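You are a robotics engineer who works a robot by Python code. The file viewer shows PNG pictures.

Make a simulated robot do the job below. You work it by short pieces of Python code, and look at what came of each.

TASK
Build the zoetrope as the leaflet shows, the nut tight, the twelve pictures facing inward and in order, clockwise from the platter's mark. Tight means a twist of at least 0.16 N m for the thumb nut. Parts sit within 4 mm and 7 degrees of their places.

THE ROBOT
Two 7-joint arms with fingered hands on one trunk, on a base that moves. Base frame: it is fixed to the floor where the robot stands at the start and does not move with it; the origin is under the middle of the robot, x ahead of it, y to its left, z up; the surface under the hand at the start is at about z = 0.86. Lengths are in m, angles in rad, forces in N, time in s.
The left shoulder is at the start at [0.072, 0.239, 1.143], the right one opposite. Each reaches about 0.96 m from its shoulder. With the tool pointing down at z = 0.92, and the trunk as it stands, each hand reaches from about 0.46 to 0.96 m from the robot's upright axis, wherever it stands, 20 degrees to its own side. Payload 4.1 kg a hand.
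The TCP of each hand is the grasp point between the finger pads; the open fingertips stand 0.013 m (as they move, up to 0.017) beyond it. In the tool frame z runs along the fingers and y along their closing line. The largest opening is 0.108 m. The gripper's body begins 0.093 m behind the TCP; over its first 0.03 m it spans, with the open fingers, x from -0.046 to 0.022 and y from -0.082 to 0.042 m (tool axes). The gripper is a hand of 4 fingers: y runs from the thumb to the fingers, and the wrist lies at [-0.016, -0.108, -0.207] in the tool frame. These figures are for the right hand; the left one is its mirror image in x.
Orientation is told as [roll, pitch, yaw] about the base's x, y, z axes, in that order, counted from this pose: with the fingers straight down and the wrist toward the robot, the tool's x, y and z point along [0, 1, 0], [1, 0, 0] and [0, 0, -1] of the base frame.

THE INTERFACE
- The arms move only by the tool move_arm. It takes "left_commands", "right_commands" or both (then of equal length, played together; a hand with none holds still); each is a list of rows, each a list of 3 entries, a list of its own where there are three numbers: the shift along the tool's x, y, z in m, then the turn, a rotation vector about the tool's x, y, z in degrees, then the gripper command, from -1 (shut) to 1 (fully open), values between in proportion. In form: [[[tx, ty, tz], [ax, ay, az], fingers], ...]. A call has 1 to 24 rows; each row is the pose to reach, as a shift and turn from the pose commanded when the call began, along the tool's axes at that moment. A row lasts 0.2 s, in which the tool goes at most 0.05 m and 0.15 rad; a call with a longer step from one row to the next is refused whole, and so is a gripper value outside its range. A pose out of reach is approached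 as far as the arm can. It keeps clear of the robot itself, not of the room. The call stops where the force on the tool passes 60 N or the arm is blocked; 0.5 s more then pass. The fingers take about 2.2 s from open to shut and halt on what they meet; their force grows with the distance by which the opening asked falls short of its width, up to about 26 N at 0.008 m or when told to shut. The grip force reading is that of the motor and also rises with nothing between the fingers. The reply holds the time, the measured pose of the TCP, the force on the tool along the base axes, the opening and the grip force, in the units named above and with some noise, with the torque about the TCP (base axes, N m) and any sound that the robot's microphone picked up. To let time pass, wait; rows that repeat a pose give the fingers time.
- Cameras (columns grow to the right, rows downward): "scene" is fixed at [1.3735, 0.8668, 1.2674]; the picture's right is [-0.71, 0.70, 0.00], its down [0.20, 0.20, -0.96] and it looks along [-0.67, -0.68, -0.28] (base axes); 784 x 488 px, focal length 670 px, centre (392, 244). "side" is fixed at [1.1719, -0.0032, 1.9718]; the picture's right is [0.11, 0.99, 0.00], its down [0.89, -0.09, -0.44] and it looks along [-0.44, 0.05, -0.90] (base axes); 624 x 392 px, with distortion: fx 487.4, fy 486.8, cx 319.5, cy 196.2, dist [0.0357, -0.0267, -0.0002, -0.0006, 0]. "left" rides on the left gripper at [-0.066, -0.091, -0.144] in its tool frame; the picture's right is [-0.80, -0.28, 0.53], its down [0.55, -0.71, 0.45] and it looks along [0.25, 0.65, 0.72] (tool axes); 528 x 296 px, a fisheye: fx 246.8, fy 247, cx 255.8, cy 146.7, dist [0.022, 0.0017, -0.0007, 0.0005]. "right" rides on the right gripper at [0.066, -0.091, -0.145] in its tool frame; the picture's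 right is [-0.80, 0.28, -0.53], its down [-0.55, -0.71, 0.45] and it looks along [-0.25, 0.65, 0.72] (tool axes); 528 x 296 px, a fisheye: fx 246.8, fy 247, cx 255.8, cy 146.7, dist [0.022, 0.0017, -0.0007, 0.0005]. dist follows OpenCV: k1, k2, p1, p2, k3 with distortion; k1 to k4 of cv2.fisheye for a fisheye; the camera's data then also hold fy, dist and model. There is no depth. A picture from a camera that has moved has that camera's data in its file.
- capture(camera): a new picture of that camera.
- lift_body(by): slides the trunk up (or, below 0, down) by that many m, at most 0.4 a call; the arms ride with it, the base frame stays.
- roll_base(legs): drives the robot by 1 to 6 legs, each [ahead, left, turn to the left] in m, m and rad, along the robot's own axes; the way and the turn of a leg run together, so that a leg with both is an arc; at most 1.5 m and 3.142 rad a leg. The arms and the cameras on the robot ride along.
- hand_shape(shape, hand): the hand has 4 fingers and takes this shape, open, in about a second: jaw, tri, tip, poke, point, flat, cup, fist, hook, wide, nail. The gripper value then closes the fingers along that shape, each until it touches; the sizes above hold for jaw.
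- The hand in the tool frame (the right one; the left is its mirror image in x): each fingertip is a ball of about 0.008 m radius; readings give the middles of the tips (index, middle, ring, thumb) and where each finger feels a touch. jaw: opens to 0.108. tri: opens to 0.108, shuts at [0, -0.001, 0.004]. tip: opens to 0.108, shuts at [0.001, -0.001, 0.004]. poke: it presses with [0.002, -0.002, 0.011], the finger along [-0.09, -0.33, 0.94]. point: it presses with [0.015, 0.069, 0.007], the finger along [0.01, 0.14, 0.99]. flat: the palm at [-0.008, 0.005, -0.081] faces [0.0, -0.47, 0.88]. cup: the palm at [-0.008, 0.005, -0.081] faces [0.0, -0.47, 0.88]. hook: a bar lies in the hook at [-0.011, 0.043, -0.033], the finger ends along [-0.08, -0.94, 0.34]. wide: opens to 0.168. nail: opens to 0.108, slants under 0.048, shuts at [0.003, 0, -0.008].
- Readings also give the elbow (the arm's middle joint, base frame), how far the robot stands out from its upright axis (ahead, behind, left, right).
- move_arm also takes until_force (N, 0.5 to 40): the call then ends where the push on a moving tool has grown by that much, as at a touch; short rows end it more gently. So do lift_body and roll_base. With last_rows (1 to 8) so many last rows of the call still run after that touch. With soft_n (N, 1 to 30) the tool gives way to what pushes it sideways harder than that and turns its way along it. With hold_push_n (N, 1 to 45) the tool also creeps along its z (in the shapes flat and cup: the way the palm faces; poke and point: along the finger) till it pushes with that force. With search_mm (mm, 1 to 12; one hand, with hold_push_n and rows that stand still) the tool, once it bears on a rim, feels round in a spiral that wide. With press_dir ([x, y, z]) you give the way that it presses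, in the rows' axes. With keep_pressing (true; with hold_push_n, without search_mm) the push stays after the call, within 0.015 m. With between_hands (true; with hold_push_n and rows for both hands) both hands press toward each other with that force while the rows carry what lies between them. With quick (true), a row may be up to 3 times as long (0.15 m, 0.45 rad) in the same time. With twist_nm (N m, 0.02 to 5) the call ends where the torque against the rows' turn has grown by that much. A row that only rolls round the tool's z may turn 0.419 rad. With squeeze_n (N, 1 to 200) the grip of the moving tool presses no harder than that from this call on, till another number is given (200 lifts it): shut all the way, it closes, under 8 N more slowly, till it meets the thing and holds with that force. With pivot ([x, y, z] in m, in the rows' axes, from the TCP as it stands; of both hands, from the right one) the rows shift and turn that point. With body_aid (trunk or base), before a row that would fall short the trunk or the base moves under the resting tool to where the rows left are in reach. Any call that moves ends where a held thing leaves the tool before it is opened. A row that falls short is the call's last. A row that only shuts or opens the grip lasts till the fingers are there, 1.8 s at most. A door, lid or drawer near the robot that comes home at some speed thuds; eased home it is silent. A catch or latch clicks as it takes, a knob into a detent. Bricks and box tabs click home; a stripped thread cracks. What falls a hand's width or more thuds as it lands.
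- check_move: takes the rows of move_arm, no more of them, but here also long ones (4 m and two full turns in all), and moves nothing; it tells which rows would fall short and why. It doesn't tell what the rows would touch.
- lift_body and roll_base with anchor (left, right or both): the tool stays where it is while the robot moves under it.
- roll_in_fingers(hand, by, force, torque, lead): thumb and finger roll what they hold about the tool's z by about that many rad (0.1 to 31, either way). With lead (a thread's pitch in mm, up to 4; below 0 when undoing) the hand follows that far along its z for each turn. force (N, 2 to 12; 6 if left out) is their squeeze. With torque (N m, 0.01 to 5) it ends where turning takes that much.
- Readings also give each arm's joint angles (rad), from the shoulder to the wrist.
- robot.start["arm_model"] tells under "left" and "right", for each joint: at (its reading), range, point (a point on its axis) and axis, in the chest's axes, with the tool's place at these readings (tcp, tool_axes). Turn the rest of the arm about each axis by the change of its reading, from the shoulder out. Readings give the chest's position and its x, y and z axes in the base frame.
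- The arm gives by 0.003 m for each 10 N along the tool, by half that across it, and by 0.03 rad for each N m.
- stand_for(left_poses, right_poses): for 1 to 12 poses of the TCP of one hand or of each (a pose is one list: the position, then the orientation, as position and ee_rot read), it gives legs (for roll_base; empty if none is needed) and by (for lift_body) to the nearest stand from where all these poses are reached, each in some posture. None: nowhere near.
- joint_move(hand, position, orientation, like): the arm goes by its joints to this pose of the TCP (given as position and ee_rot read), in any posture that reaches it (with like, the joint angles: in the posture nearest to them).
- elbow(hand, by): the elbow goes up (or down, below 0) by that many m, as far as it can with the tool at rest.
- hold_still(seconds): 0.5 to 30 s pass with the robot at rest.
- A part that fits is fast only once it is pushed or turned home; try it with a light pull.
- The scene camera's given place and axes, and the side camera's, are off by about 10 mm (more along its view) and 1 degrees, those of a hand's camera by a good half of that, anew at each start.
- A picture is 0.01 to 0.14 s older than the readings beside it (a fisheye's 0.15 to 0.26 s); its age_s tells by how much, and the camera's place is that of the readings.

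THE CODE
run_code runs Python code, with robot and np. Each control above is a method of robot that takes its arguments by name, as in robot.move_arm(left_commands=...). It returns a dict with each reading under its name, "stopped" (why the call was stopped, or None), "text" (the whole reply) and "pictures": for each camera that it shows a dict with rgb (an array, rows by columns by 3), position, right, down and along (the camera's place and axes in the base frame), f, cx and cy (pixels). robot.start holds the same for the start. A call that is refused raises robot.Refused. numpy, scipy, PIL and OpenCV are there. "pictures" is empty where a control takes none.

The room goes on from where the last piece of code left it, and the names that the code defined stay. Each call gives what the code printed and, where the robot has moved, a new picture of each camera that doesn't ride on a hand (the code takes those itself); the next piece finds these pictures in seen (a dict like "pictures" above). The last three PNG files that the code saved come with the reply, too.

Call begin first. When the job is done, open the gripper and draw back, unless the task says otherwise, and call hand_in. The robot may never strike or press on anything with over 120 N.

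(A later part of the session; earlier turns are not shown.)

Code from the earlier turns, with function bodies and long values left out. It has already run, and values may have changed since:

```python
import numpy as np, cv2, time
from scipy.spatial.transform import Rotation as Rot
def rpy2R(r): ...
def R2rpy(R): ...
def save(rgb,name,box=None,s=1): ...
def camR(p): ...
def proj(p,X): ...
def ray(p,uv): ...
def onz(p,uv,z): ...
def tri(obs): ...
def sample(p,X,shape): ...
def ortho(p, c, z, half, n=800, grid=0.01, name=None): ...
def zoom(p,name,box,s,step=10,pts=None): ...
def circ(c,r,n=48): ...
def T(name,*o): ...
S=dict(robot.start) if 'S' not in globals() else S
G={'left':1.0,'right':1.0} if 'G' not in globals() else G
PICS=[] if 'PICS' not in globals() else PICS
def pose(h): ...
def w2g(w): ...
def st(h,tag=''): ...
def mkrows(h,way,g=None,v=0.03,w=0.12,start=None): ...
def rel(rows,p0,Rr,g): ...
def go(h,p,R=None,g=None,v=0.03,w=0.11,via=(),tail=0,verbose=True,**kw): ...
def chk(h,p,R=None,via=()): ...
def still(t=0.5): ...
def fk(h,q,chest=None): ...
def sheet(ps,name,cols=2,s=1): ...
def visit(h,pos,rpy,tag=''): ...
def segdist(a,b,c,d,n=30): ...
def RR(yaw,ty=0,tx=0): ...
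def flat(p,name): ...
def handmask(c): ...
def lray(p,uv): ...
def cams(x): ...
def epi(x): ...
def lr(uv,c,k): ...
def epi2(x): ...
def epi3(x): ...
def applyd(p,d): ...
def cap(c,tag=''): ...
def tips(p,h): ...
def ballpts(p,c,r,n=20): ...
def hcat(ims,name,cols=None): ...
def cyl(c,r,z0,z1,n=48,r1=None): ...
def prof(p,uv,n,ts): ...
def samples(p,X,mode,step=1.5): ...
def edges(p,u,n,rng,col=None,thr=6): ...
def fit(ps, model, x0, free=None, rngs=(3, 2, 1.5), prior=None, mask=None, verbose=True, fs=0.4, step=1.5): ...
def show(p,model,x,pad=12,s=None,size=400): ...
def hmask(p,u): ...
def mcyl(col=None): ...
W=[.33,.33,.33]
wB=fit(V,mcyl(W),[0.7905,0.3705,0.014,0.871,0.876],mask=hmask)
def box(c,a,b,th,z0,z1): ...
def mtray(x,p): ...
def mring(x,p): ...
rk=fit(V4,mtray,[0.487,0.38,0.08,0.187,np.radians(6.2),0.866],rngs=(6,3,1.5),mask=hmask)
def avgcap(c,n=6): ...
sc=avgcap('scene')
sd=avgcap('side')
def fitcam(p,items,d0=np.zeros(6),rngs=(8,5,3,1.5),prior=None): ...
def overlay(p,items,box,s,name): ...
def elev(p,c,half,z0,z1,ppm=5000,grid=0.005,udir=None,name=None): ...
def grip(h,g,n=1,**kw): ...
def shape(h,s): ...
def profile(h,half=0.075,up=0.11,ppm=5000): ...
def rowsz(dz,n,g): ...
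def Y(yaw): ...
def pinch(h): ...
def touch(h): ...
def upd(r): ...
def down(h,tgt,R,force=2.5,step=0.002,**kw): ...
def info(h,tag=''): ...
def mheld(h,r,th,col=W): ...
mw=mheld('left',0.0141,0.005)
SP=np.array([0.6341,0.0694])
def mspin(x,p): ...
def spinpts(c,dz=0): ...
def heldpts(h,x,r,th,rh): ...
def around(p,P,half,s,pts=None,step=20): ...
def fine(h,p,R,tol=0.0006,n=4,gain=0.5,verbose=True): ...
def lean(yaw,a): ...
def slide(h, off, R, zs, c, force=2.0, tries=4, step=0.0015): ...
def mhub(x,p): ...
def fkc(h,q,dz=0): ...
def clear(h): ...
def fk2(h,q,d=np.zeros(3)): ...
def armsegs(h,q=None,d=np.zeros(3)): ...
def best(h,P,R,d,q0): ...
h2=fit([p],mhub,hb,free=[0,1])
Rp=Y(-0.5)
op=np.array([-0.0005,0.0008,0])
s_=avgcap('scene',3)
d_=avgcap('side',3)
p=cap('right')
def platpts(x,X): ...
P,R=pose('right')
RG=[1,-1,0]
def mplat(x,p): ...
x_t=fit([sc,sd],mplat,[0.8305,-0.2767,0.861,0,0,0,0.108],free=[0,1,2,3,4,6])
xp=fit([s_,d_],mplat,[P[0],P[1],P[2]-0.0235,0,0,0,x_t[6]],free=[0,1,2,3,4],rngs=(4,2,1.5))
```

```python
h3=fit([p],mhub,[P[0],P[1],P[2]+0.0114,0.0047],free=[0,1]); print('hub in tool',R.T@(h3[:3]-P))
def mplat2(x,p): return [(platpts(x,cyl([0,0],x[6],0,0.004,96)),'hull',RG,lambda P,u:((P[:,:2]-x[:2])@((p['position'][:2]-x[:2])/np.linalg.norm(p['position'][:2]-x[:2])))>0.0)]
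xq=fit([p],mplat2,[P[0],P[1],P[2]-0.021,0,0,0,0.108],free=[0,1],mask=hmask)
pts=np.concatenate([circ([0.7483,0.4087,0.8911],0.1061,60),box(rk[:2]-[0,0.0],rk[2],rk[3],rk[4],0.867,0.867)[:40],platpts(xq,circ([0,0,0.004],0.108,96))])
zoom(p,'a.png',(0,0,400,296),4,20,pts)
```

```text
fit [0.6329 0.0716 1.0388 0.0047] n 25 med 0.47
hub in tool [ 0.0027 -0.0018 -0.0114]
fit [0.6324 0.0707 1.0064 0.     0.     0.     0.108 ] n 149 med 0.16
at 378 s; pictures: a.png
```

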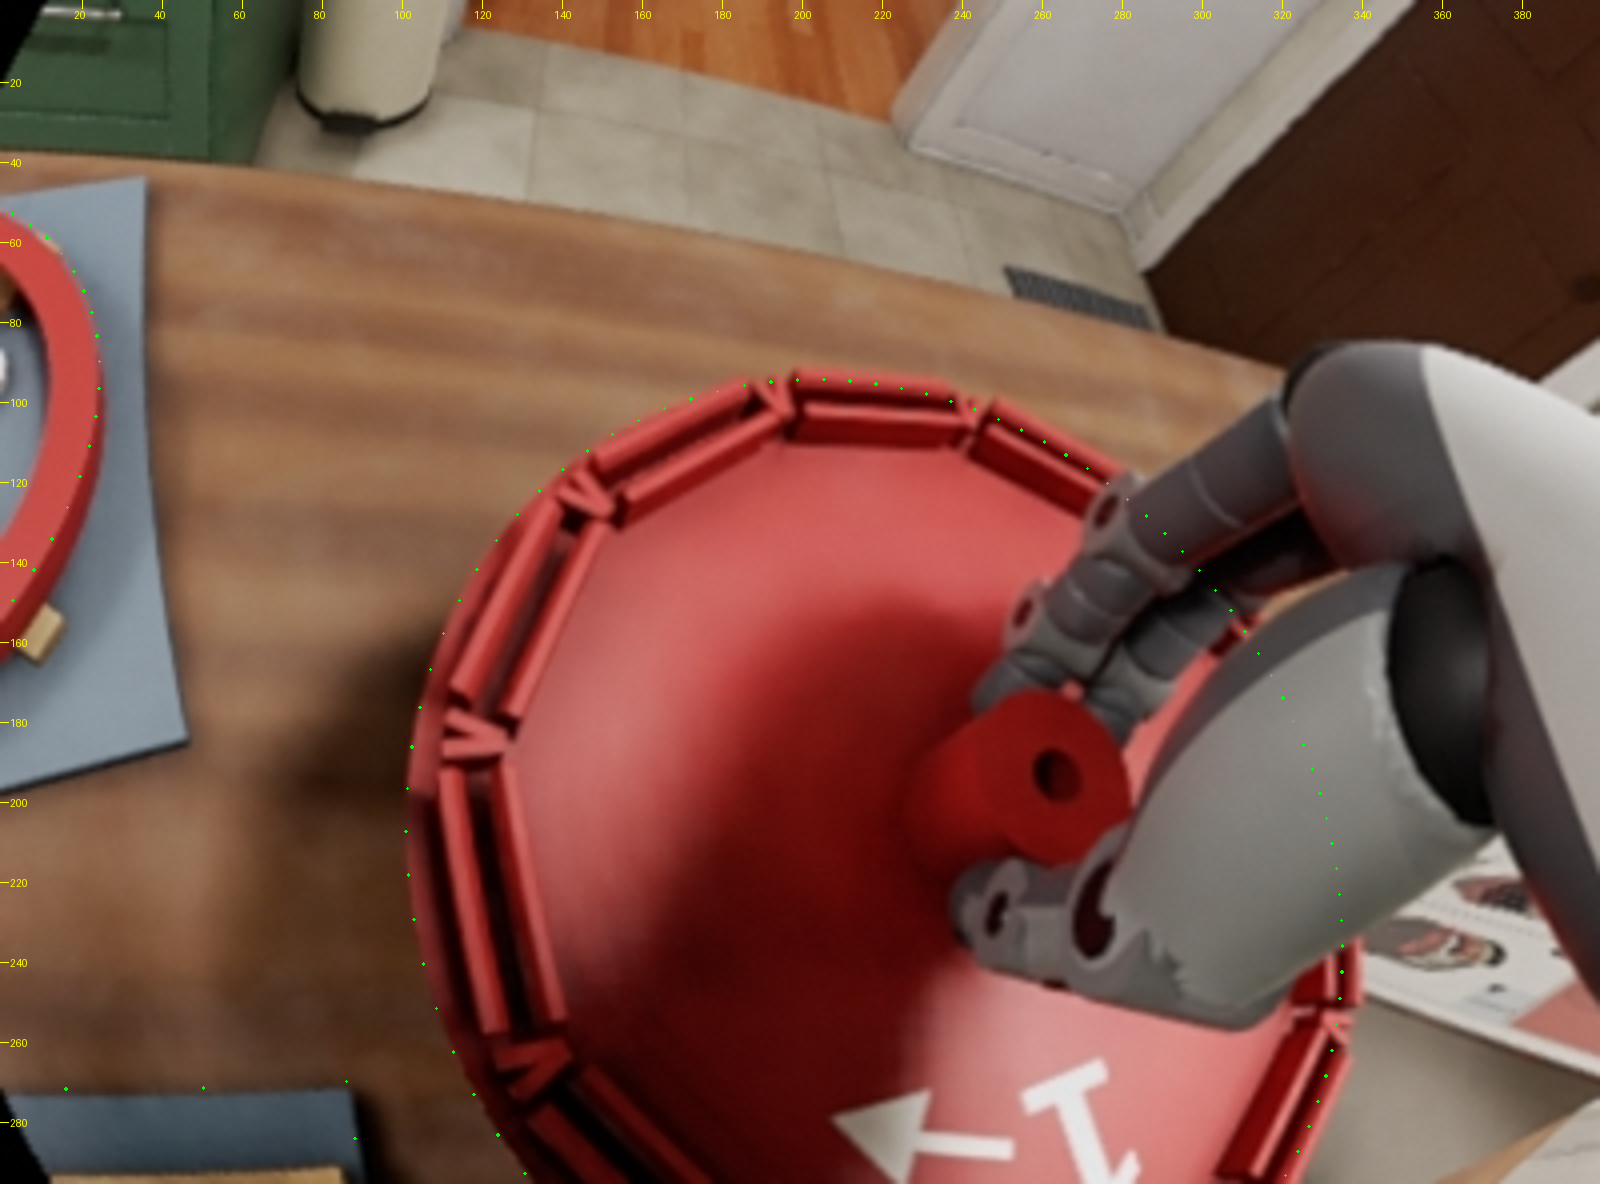

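```python
opl=np.array([0.003,-0.0015,0.022]); SPr=np.array([0.6337,0.0688])
fine('right',np.r_[SPr,1.002]-Rp@opl,Rp)
still(); s_=avgcap('scene',3); d_=avgcap('side',3); P,R=pose('right')
xp=fit([s_,d_],mplat,[*(P+R@opl),0,0,0,x_t[6]],free=[0,1,2,3,4],rngs=(3,2,1.5))
r=down('right',np.r_[SPr,0.975]-Rp@opl,Rp,2.0,0.0012)
still(0.6); print(S['right_mean force'],clear('right'))
s_=avgcap('scene',3); P,R=pose('right'); around(s_,P-[0,0,0.04],80,6).save('a.png')
```

```text
fine right [-0.3 -0.4  0.3] rot 0.005 n 3 t 383.5
fit [ 0.6334  0.0667  1.0023 -0.0107  0.026   0.      0.1083] n 226 med 0.13
down right t 389.1 p [0.634, 0.065, 0.9965] rot [0.006, 0.001, -0.5] F [-0.1, 0.1, -1.4] T [0.01, 0.0, 0.01] w 0.0241 gf 15.7 stop: None
   touch [[0.0089, 0.0156, 0.0045], [-0.0073, 0.0131, 0.0038], None, [0.0004, -0.0161, 0.0025]] tips [[0.0098, 0.0194, 0.0039], [-0.0089, 0.0183, 0.0041], [-0.027, -0.0044, -0.0705], [-0.0007, -0.0204, 0.0021]]
[0.1, -0.01, -2.05] [0.303 0.303 0.209 0.197 0.175]
at 390 s; pictures: scene, side, a.png
```

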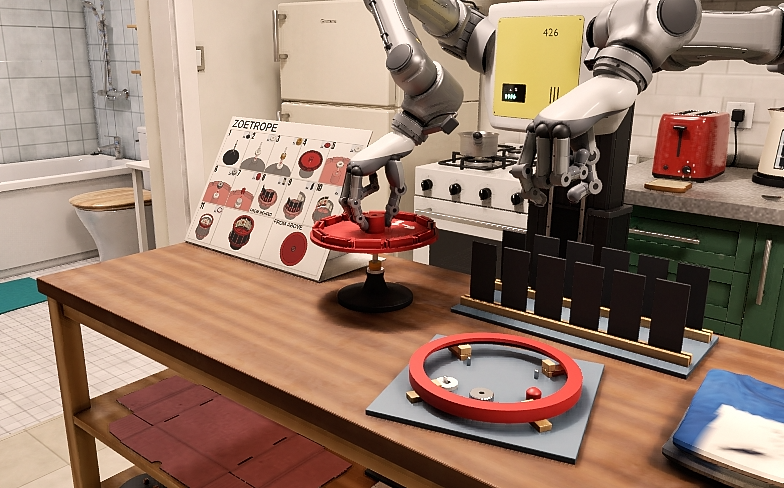

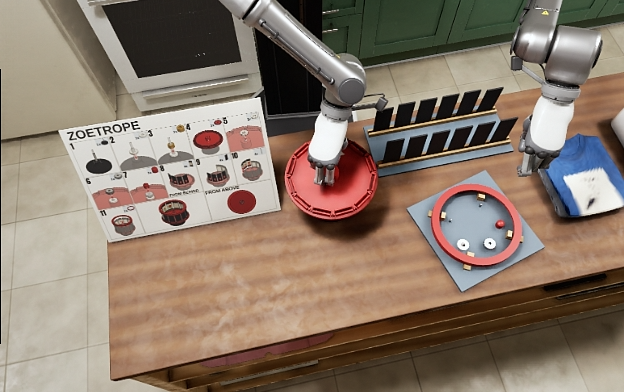

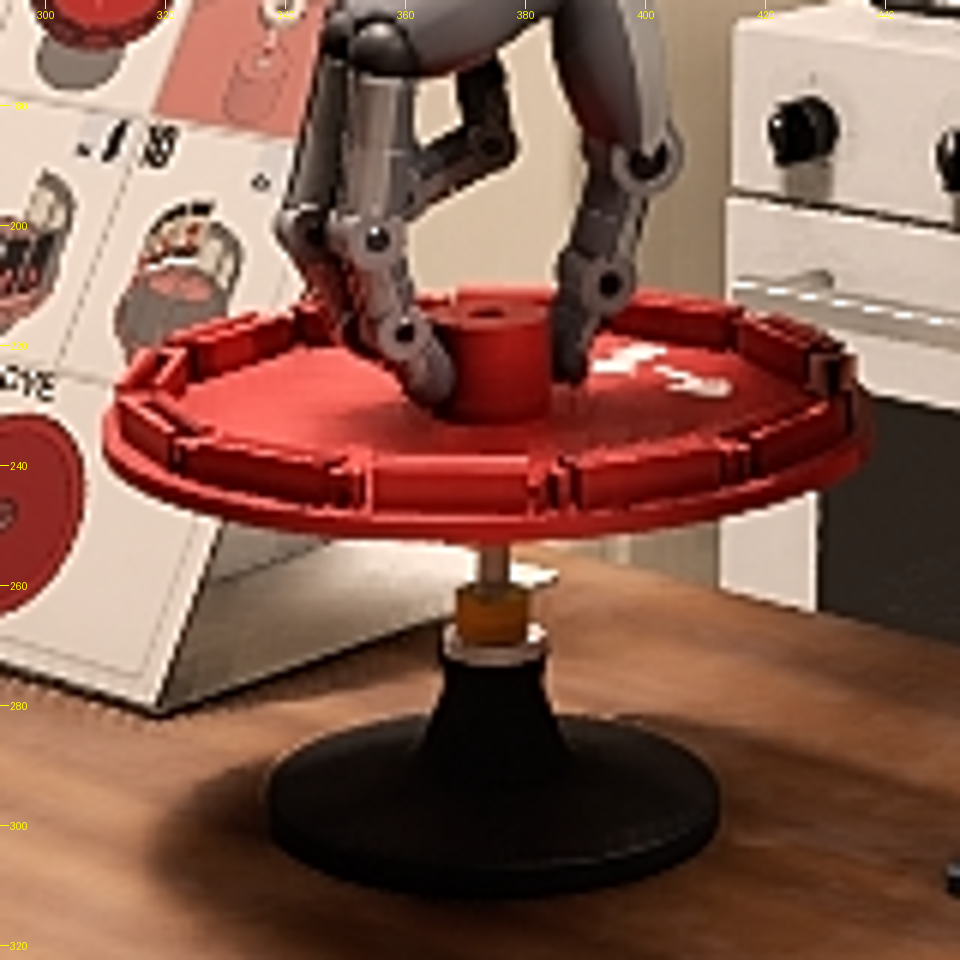

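```python
def slide(h,off,R,zs,c,force=2.0,tries=4,step=0.0015,Fz0=0):
    c=np.array(c,float)
    for k in range(tries):
        r=down(h,np.r_[c,zs]-R@off,R,force,step)
        P,R1=pose(h)
        if not r['stopped']: return True
        still(0.6); F=np.array(S[h+'_mean force']); print('   F',F,'at',P+R1@off)
        if F[2]-Fz0>1.2: return False
        c=(P+R1@off)[:2]+np.clip(F[:2]*0.0006,-0.001,0.001)
    return False
ok=slide('right',opl,Rp,0.950,[0.6338,0.0693],Fz0=-2,step=0.0012)
if ok:
    P,R=pose('right'); ok=slide('right',opl,Rp,0.922,(P+R@opl)[:2],force=2.5,Fz0=-2,step=0.0012)
still(0.6); print(ok,S['right_mean force'],clear('right'))
s_=avgcap('scene',3); p=cap('right'); P,R=pose('right'); hcat([around(s_,P-[0,0,0.02],80,5),around(p,P,50,8)],'a.png')
```

```text
down right t 392.8 p [0.6327, 0.0655, 0.9839] rot [0.0, 0.001, -0.498] F [-0.6, 2.0, -1.3] T [0.06, 0.02, -0.02] w 0.0241 gf 16.0 stop: stopped in row 13 (right hand): the force on the tool changed by as much as was asked; the commanded pose now lies on the row's line, as far along as the tool got
   touch [[0.0078, 0.0137, 0.0041], [-0.0054, 0.0137, 0.0037], None, [0.0007, -0.0167, 0.0024]] tips [[0.0098, 0.0194, 0.0039], [-0.0089, 0.0183, 0.0041], [-0.027, -0.0044, -0.0705], [-0.0007, -0.0204, 0.0021]]
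   F [-0.72  2.82 -2.32] at [0.6328 0.0689 0.9619]
down right t 396.1 p [0.6325, 0.0671, 0.9733] rot [0.0, -0.001, -0.498] F [1.2, -0.2, -1.6] T [-0.03, -0.04, -0.01] w 0.0246 gf 16.0 stop: None
   touch [[0.0075, 0.0142, 0.004], [-0.0059, 0.0123, 0.0043], None, [0.0012, -0.0163, 0.0031]] tips [[0.0099, 0.0203, 0.0049], [-0.0089, 0.0183, 0.0041], [-0.027, -0.0044, -0.0705], [-0.0007, -0.0204, 0.0021]]
down right t 400.8 p [0.6325, 0.0659, 0.9507] rot [-0.003, 0.0, -0.499] F [-0.8, 1.4, -1.6] T [0.02, 0.0, -0.02] w 0.0244 gf 15.7 stop: stopped in row 21 (right hand): the force on the tool changed by as much as was asked; the commanded pose now lies on the row's line, as far along as the tool got
   touch [[0.008, 0.0146, 0.0044], [-0.0058, 0.0133, 0.004], None, [0.0009, -0.0159, 0.003]] tips [[0.01, 0.0185, 0.0043], [-0.0089, 0.0183, 0.0041], [-0.027, -0.0044, -0.0705], [-0.0013, -0.0204, 0.0029]]
   F [-0.32  0.12 -0.91] at [0.6326 0.0692 0.9287]
down right t 402.5 p [0.6329, 0.066, 0.9507] rot [-0.003, 0.0, -0.499] F [-1.2, 0.7, -1.4] T [-0.01, -0.03, 0.01] w 0.0244 gf 15.8 stop: stopped in row 3 (right hand): the force on the tool changed by as much as was asked; the commanded pose now lies on the row's line, as far along as the tool got
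   touch [[0.0088, 0.0125, 0.0042], [-0.006, 0.0131, 0.004], None, [0.0015, -0.0164, 0.0026]] tips [[0.01, 0.0185, 0.0043], [-0.0083, 0.0171, 0.0042], [-0.027, -0.0044, -0.0705], [-0.0013, -0.0218, 0.0032]]
   F [-0.93 -0.15 -0.78] at [0.633  0.0693 0.9287]
False [-0.76, -1.07, -0.03] [0.267 0.267 0.178 0.185 0.173]
at 404 s; pictures: scene, side, a.png
```

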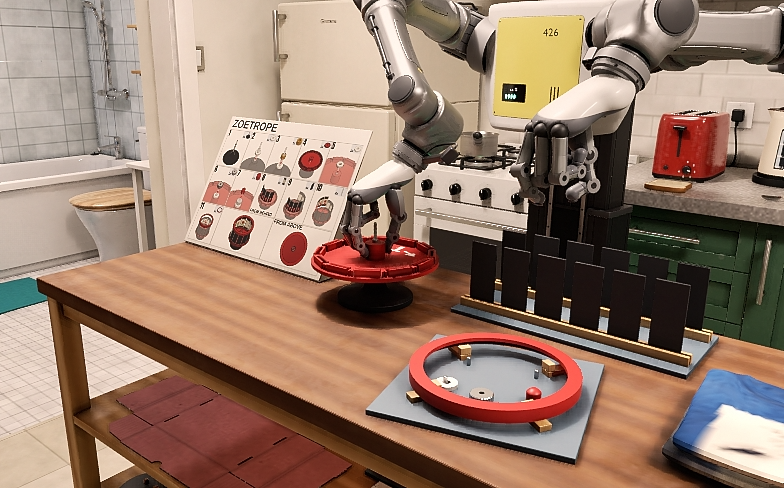

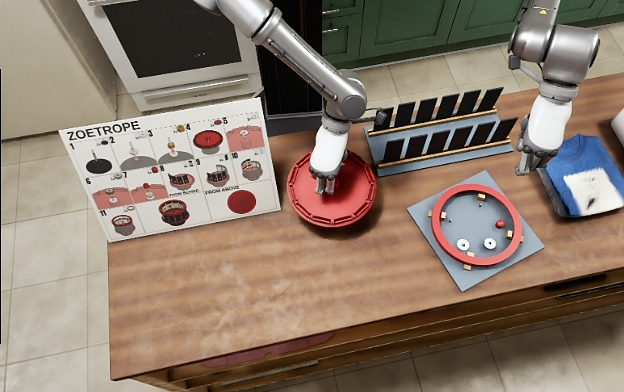

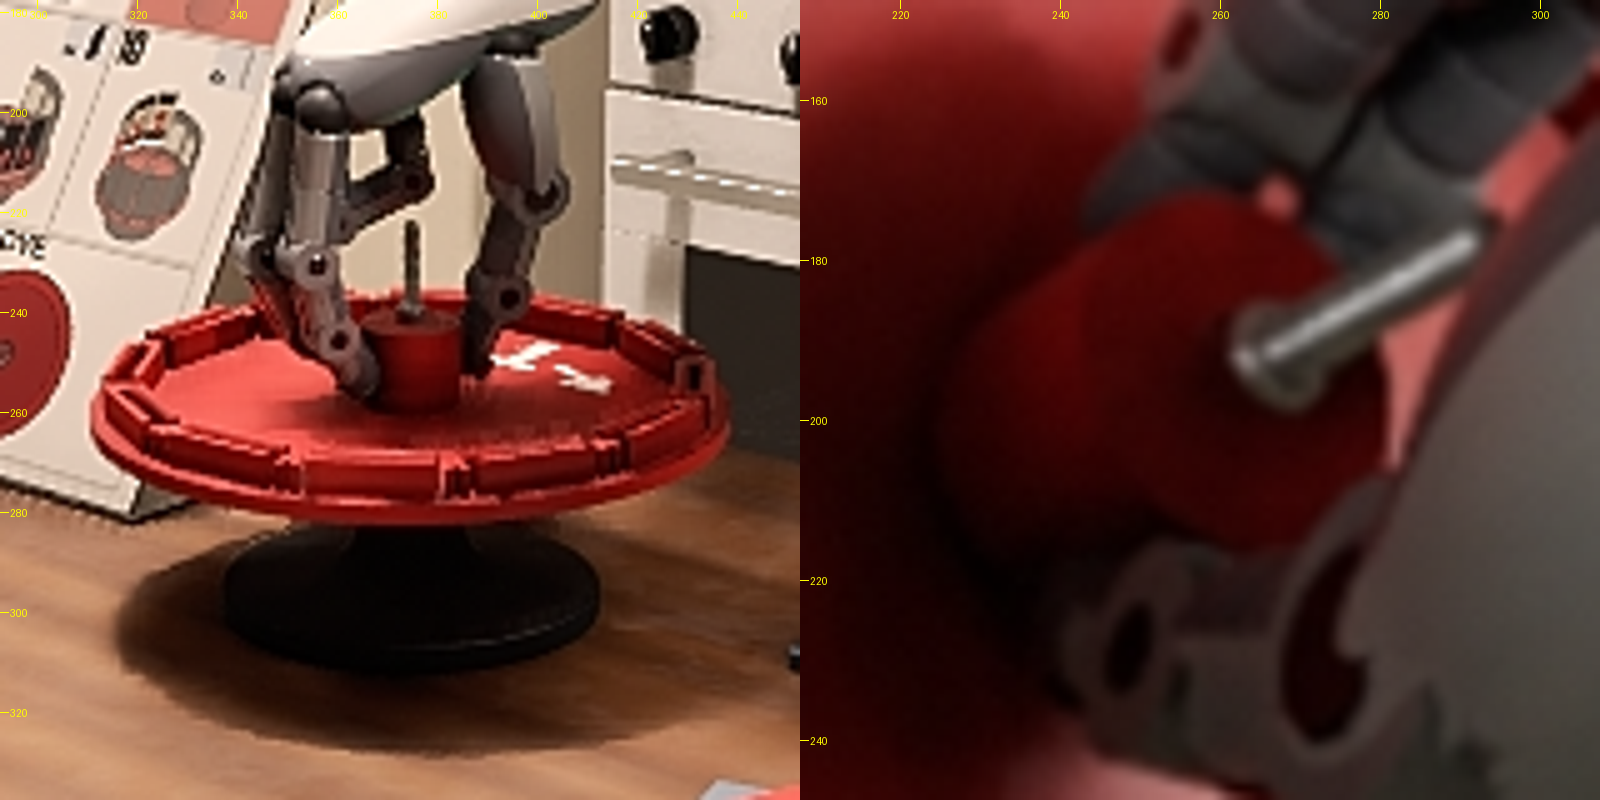

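```python
grip('right',w2g(0.05),2); info('right')
P,R=pose('right'); go('right',P+[0,0,0.09],R,v=0.008)
still(); pr_=cap('right')
go('right',[0.68,-0.05,1.2],Y(-0.3)); print(clear('right'),S['right_joint angles'])
still(); s_=avgcap('scene',4); d_=avgcap('side',4)
xp=fit([s_,d_],mplat,[*SP,0.927,0,0,0,x_t[6]],free=[0,1,2,3,4],rngs=(3,2,1.5))
hcat([elev(s_,SP,0.12,0.86,1.01,4000,0.01),ortho(d_,SP,0.94,0.12,700,0.02)],'a.png')
```

```text
right t 405.2 p [0.6347, 0.067, 0.9507] rot [-0.003, 0.0, -0.499] F [-0.3, -0.4, -0.9] T [-0.01, -0.04, -0.02] w 0.0498 gf 0.2 stop: None
   touch None tips [[0.01, 0.0318, 0.0036], [-0.0085, 0.0317, 0.0041], [-0.0034, -0.0336, 0.003]]
 right t 408.1 p [0.6326, 0.0663, 1.039] rot [-0.003, 0.0, -0.499] F [-0.7, 0.0, 0.5] T [-0.06, -0.02, -0.02] w 0.05 gf 0.1 stop: None
 right t 410.3 p [0.6802, -0.0528, 1.1994] rot [0.008, -0.006, -0.302] F [-0.5, -0.3, -0.2] T [0.06, 0.02, 0.03] w 0.05 gf 0.2 stop: None
[0.413 0.426 0.343 0.295 0.262] [2.098, 0.681, -1.97, 1.396, -1.531, 1.077, -1.709]
fit [ 0.6333  0.0689  0.9274 -0.0101  0.0116  0.      0.1083] n 222 med 0.13
at 411 s; pictures: scene, side, a.png
```

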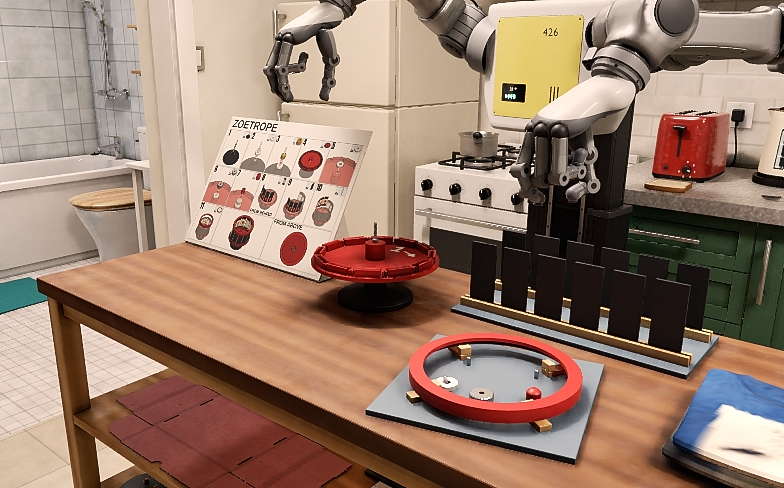

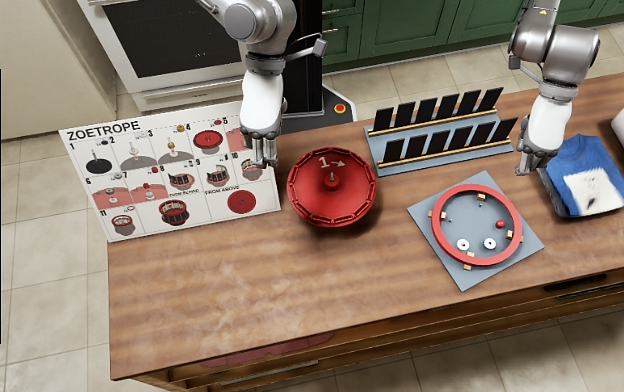

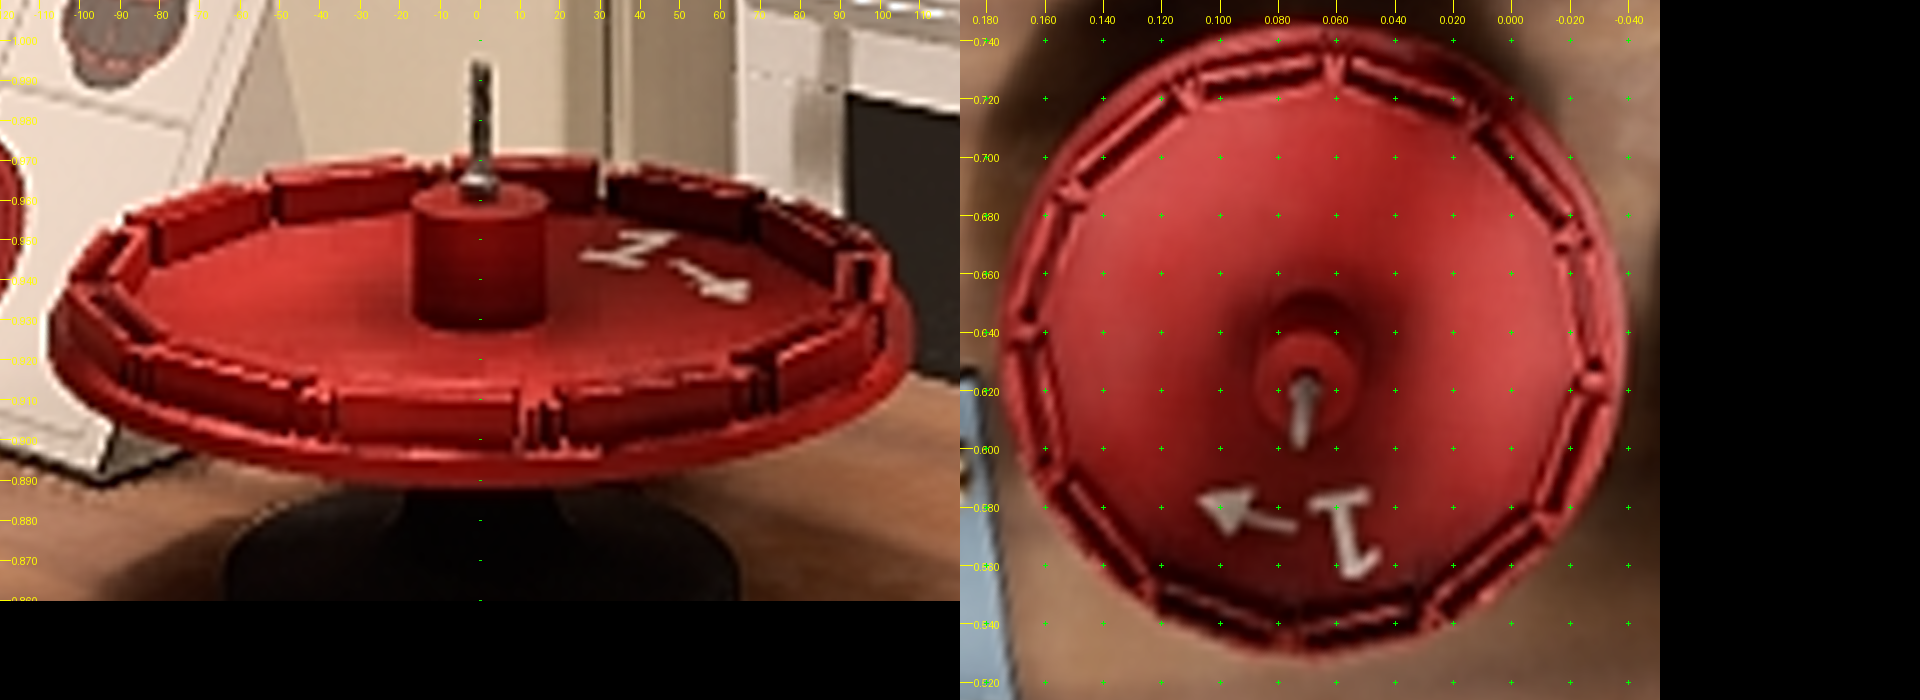

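```python
go('left',[0.76,0.42,1.04],Y(0.4),verbose=False)
r=upd(robot.elbow(hand='left',by=0.08)); print(S['left_elbow'],S['left_joint angles'],S['left_gripper_width'])
Rw=lean(np.radians(49),-6); ow=np.array([-0.0022,-0.0003,0.0])
go('left',np.r_[wB[:2],0.95]-Rw@ow,Rw)
fine('left',np.r_[wB[:2],0.905]-Rw@ow,Rw); print(S['left_elbow'],S['left_gripper_width'],S['left_fingertips'])
still(); p=cap('left')
x=fit([p],mcyl(W),[wB[0],wB[1],0.0142,0.868,0.872],free=[0,1])
P,R=pose('left'); around(p,P,80,6,circ([x[0],x[1],0.872],0.014)).save('a.png')
```

```text
[0.3536, 0.5146, 1.2762] [1.168, 1.117, -1.307, 1.497, 0.927, -1.065, 1.248] 0.0342
 left t 416.1 p [0.7898, 0.3711, 0.9507] rot [-0.102, 0.0, 0.857] F [-0.2, -0.3, -0.5] T [-0.04, -0.03, -0.02] w 0.0342 gf 0.0 stop: None
fine left [ 0.1  0.3 -0.1] rot 0.003 n 1 t 418.5
[0.4005, 0.4312, 1.1812] 0.0342 [[-0.0006, 0.0241, -0.0077], [0.0089, -0.0039, -0.0511], [0.0268, -0.0089, -0.0604], [0.0005, -0.0252, -0.0092]]
fit [0.7941 0.3719 0.0142 0.868  0.872 ] n 53 med 0.28
at 419 s; pictures: scene, side, a.png
```

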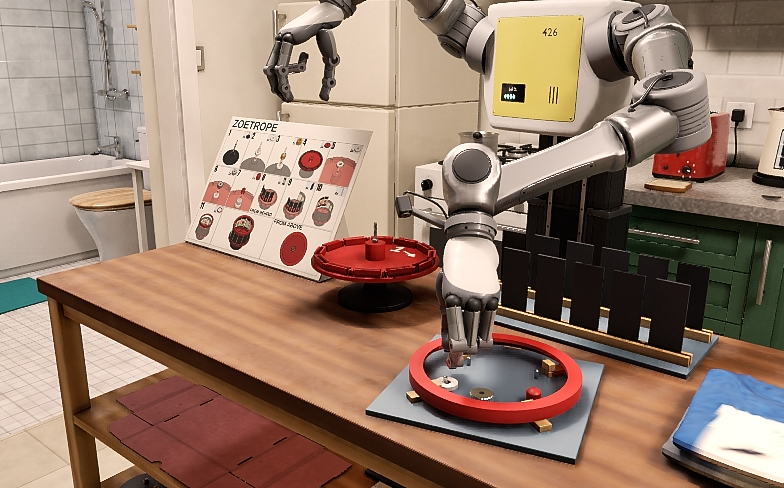

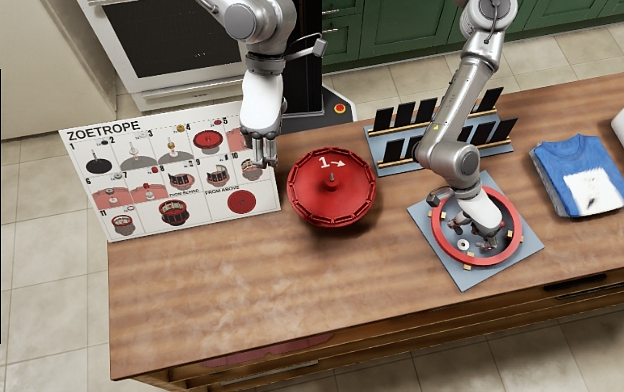

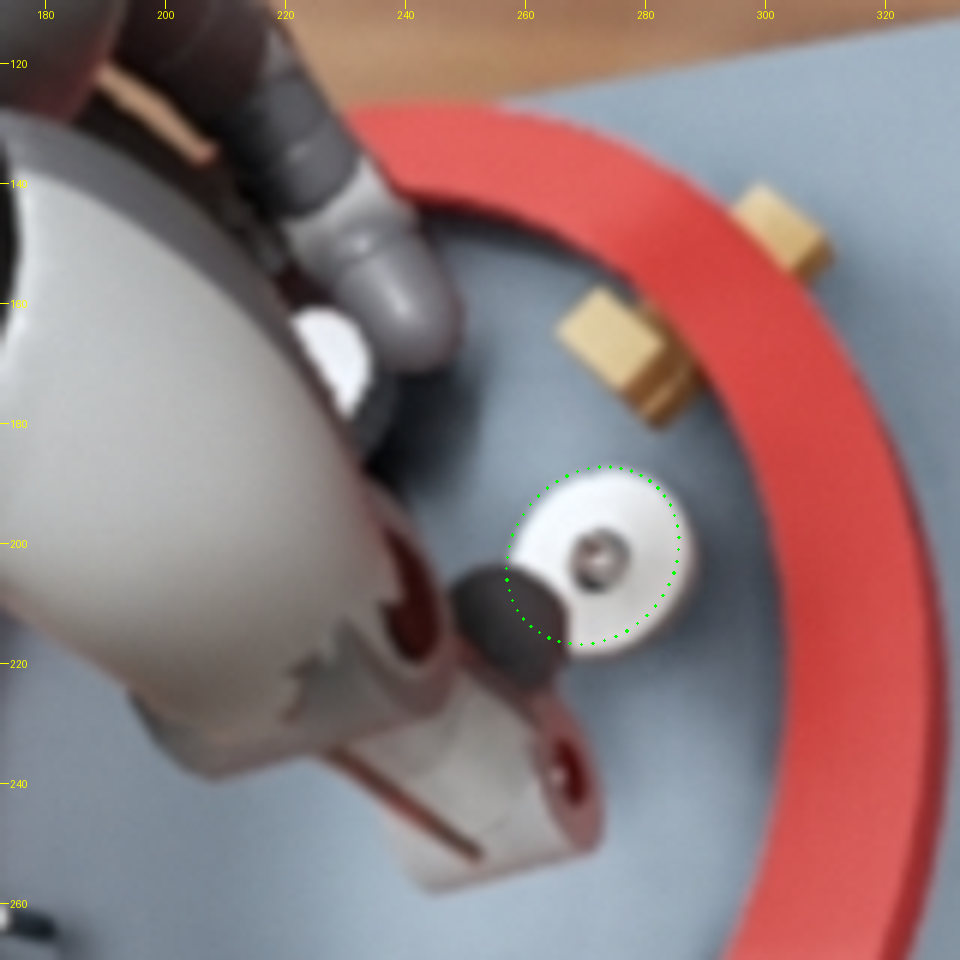

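```python
c=np.array([0.7934,0.3712])
r=down('left',np.r_[c,0.865]-Rw@ow,Rw,2.0,0.0017)
P,R=pose('left'); print('centre at',P+R@ow,c)
if np.linalg.norm((P+R@ow)[:2]-c)<0.0025 and P[2]<0.872:
    grip('left',G['left'],4,hold_push_n=3); info('left','press')
    grip('left',-1,6,hold_push_n=3,squeeze_n=5); info('left','shut')
    P,R=pose('left'); go('left',P+[0,0,0.005],R,v=0.002); still(1.0); info('left')
p=cap('left'); s_=avgcap('scene',3); P,R=pose('left')
hcat([around(p,P,50,7),around(s_,P,35,10)],'a.png')
```

```text
down left t 424.4 p [0.7916, 0.3737, 0.8697] rot [-0.107, -0.002, 0.848] F [0.3, 0.6, 0.7] T [0.03, 0.01, -0.01] w 0.0342 gf 0.0 stop: stopped in row 24 (left hand): the force on the tool changed by as much as was asked; the commanded pose now lies on the row's line, as far along as the tool got
   touch [[-0.005, 0.0229, 0.0021], None, None, None] tips [[-0.0014, 0.0253, -0.0068], [0.0089, -0.0039, -0.0511], [0.0268, -0.0089, -0.0604], [0.0005, -0.0252, -0.0092]]
centre at [0.793  0.372  0.8699] [0.7934 0.3712]
press left t 425.4 p [0.7925, 0.3744, 0.8685] rot [-0.107, -0.005, 0.847] F [-0.3, 0.7, 3.2] T [0.05, -0.04, 0.0] w 0.034 gf 0.0 stop: None
   touch [[-0.0046, 0.023, 0.0011], None, None, None] tips [[-0.0006, 0.0245, -0.0082], [0.0005, -0.0252, -0.0092]]
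shut left t 427.6 p [0.7915, 0.3714, 0.8687] rot [-0.108, 0.001, 0.849] F [-1.0, -0.5, 1.4] T [0.0, -0.01, 0.0] w 0.0224 gf 5.2 stop: None
   touch [[-0.0013, 0.0126, -0.0056], None, None, [-0.0011, -0.0128, -0.0048]] tips [[-0.002, 0.0179, -0.0079], [-0.0008, -0.0184, -0.0086]]
 left t 428.8 p [0.7923, 0.3728, 0.8716] rot [-0.108, 0.001, 0.849] F [-1.0, -1.8, -0.4] T [0.02, 0.02, -0.01] w 0.0206 gf 3.4 stop: None
 left t 429.8 p [0.7923, 0.3728, 0.8717] rot [-0.108, 0.001, 0.849] F [-0.7, 0.4, 0.2] T [0.0, 0.01, -0.01] w 0.0198 gf 3.3 stop: None
   touch [[-0.0017, 0.0142, -0.0013], None, None, [-0.0023, -0.0133, -0.0004]] tips [[-0.001, 0.0172, -0.0082], [-0.0016, -0.018, -0.0093]]
at 430 s; pictures: scene, side, a.png
```

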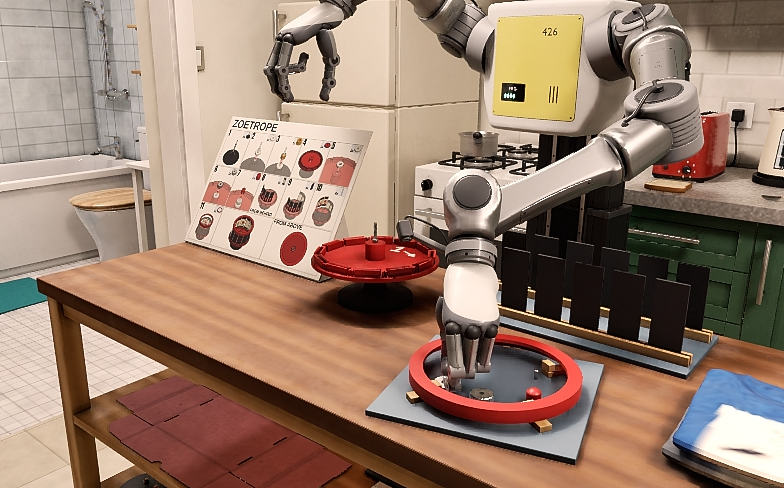

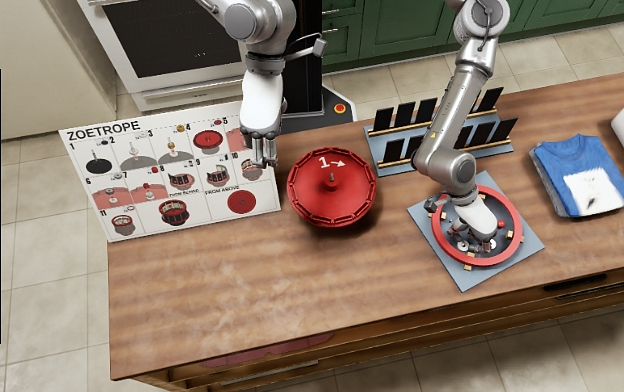

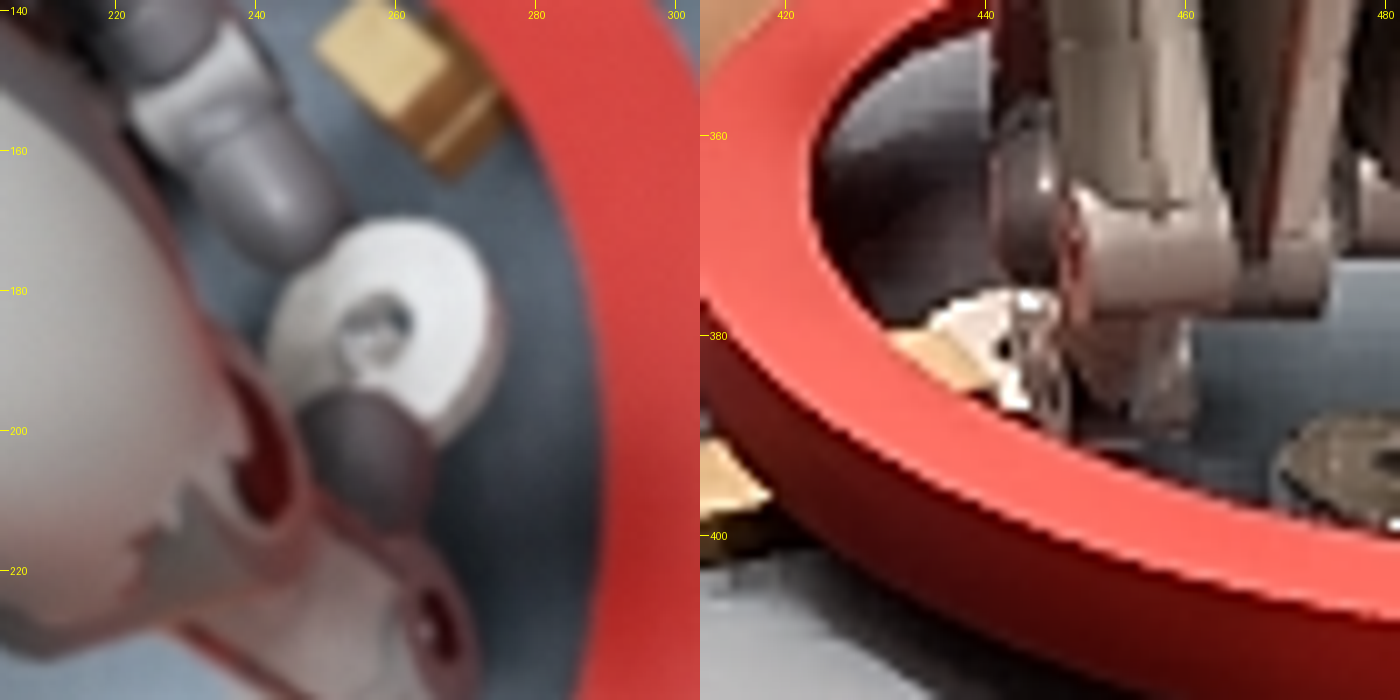

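```python
P,R=pose('left'); go('left',P+[0,0,0.006],R,v=0.002)
for i in range(2): still(1.0); info('left')
p=cap('left')
xw=fit([p],mw,[-0.004,0.0,0.001,0,0.1],free=[0,1,2,4],rngs=(3,2,1.5),prior=[.002,.002,.001,.1,.1])
s_=avgcap('scene',3)
hcat([show(p,mw,xw,size=700,pad=25),show(s_,mw,xw,size=700,pad=25)],'a.png')
```

```text
left t 430.9 p [0.7921, 0.3742, 0.8775] rot [-0.108, 0.001, 0.849] F [-1.2, -0.9, -0.5] T [-0.05, 0.0, -0.01] w 0.0177 gf 2.7 stop: None
 left t 431.9 p [0.7921, 0.3741, 0.8775] rot [-0.108, 0.001, 0.849] F [-1.0, 0.0, 1.0] T [0.03, -0.01, 0.01] w 0.0177 gf 2.7 stop: None
   touch [[-0.0019, 0.0141, -0.0003], None, None, [-0.0055, -0.0129, -0.0001]] tips [[-0.001, 0.0172, -0.0082], [-0.0013, -0.016, -0.0086]]
 left t 432.9 p [0.7921, 0.374, 0.8774] rot [-0.108, 0.001, 0.849] F [-0.4, -0.2, -0.4] T [0.04, 0.0, -0.01] w 0.0177 gf 2.9 stop: None
   touch [[-0.0022, 0.0138, 0.0], None, None, [-0.0048, -0.0132, 0.0004]] tips [[-0.001, 0.0172, -0.0082], [-0.0013, -0.016, -0.0086]]
fit [-0.0053 -0.002   0.0001  0.     -0.0006] n 58 med 0.34
at 433 s; pictures: scene, side, a.png
```

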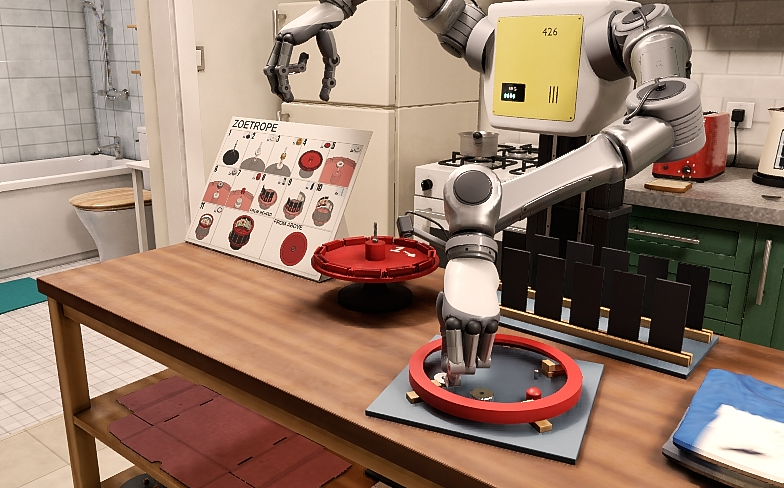

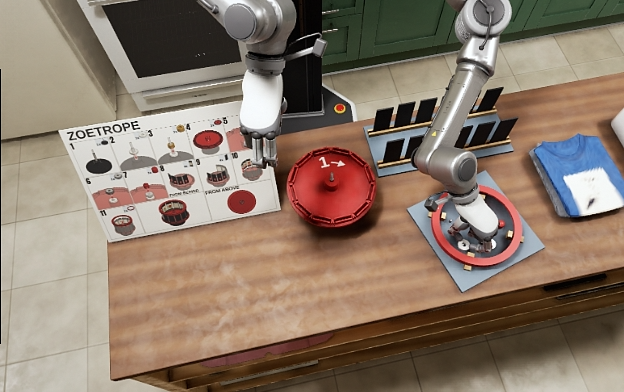

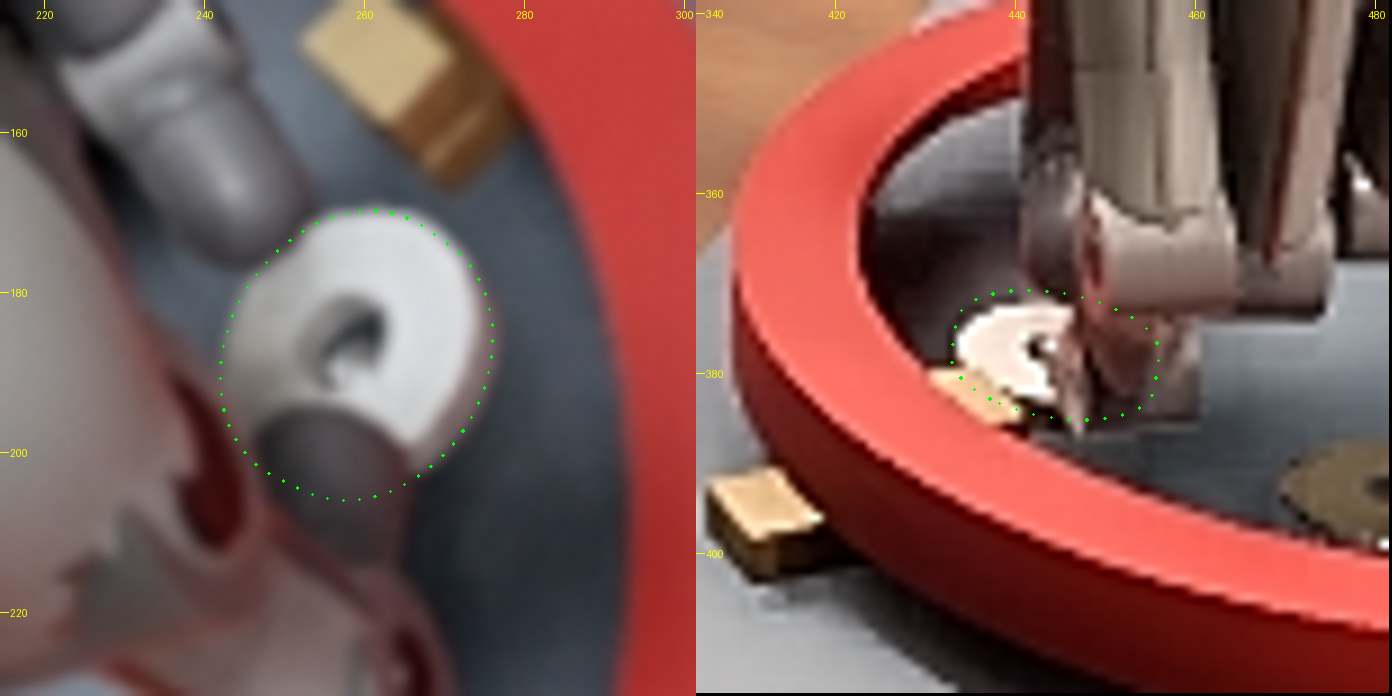

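```python
P,R=pose('left')
r=down('left',P-[0,0,0.010],R,2.0,0.001)
grip('left',w2g(0.034),2)
P,R=pose('left'); go('left',P+[0,0,0.012],R,v=0.003)
still(); p=cap('left')
mwt=lambda x,p:[(cyl(x[:2],0.0141,0.8672,0.8722),'hull',W)]
x=fit([p],mwt,[0.7934,0.3712]); P,R=pose('left'); print(R.T@(np.r_[x,P[2]]-P),S['left_fingertips'])
show(p,mwt,x,size=700,pad=25).save('a.png')
```

```text
down left t 435.2 p [0.7915, 0.3733, 0.8719] rot [-0.108, 0.001, 0.849] F [0.1, -0.8, 0.2] T [-0.04, 0.0, -0.01] w 0.0173 gf 3.0 stop: stopped in row 9 (left hand): the force on the tool changed by as much as was asked; the commanded pose now lies on the row's line, as far along as the tool got
   touch [[-0.0019, 0.0126, -0.0004], None, None, [-0.0043, -0.0135, 0.0009]] tips [[-0.0027, 0.017, -0.0082], [0.0092, -0.0032, -0.0586], [0.0267, -0.0059, -0.0665], [-0.0013, -0.016, -0.0086]]
 left t 437.8 p [0.791, 0.3744, 0.882] rot [-0.108, 0.002, 0.852] F [-0.9, 0.4, 0.6] T [0.01, 0.02, 0.01] w 0.0349 gf 0.0 stop: None
fit [0.7958 0.3699] n 42 med 0.08
[-0.0063 -0.0001  0.0007] [[-0.0009, 0.0248, -0.007], [0.0088, -0.0038, -0.0509], [0.0271, -0.0072, -0.0596], [0.0006, -0.0259, -0.0092]]
at 438 s; pictures: scene, side, a.png
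```

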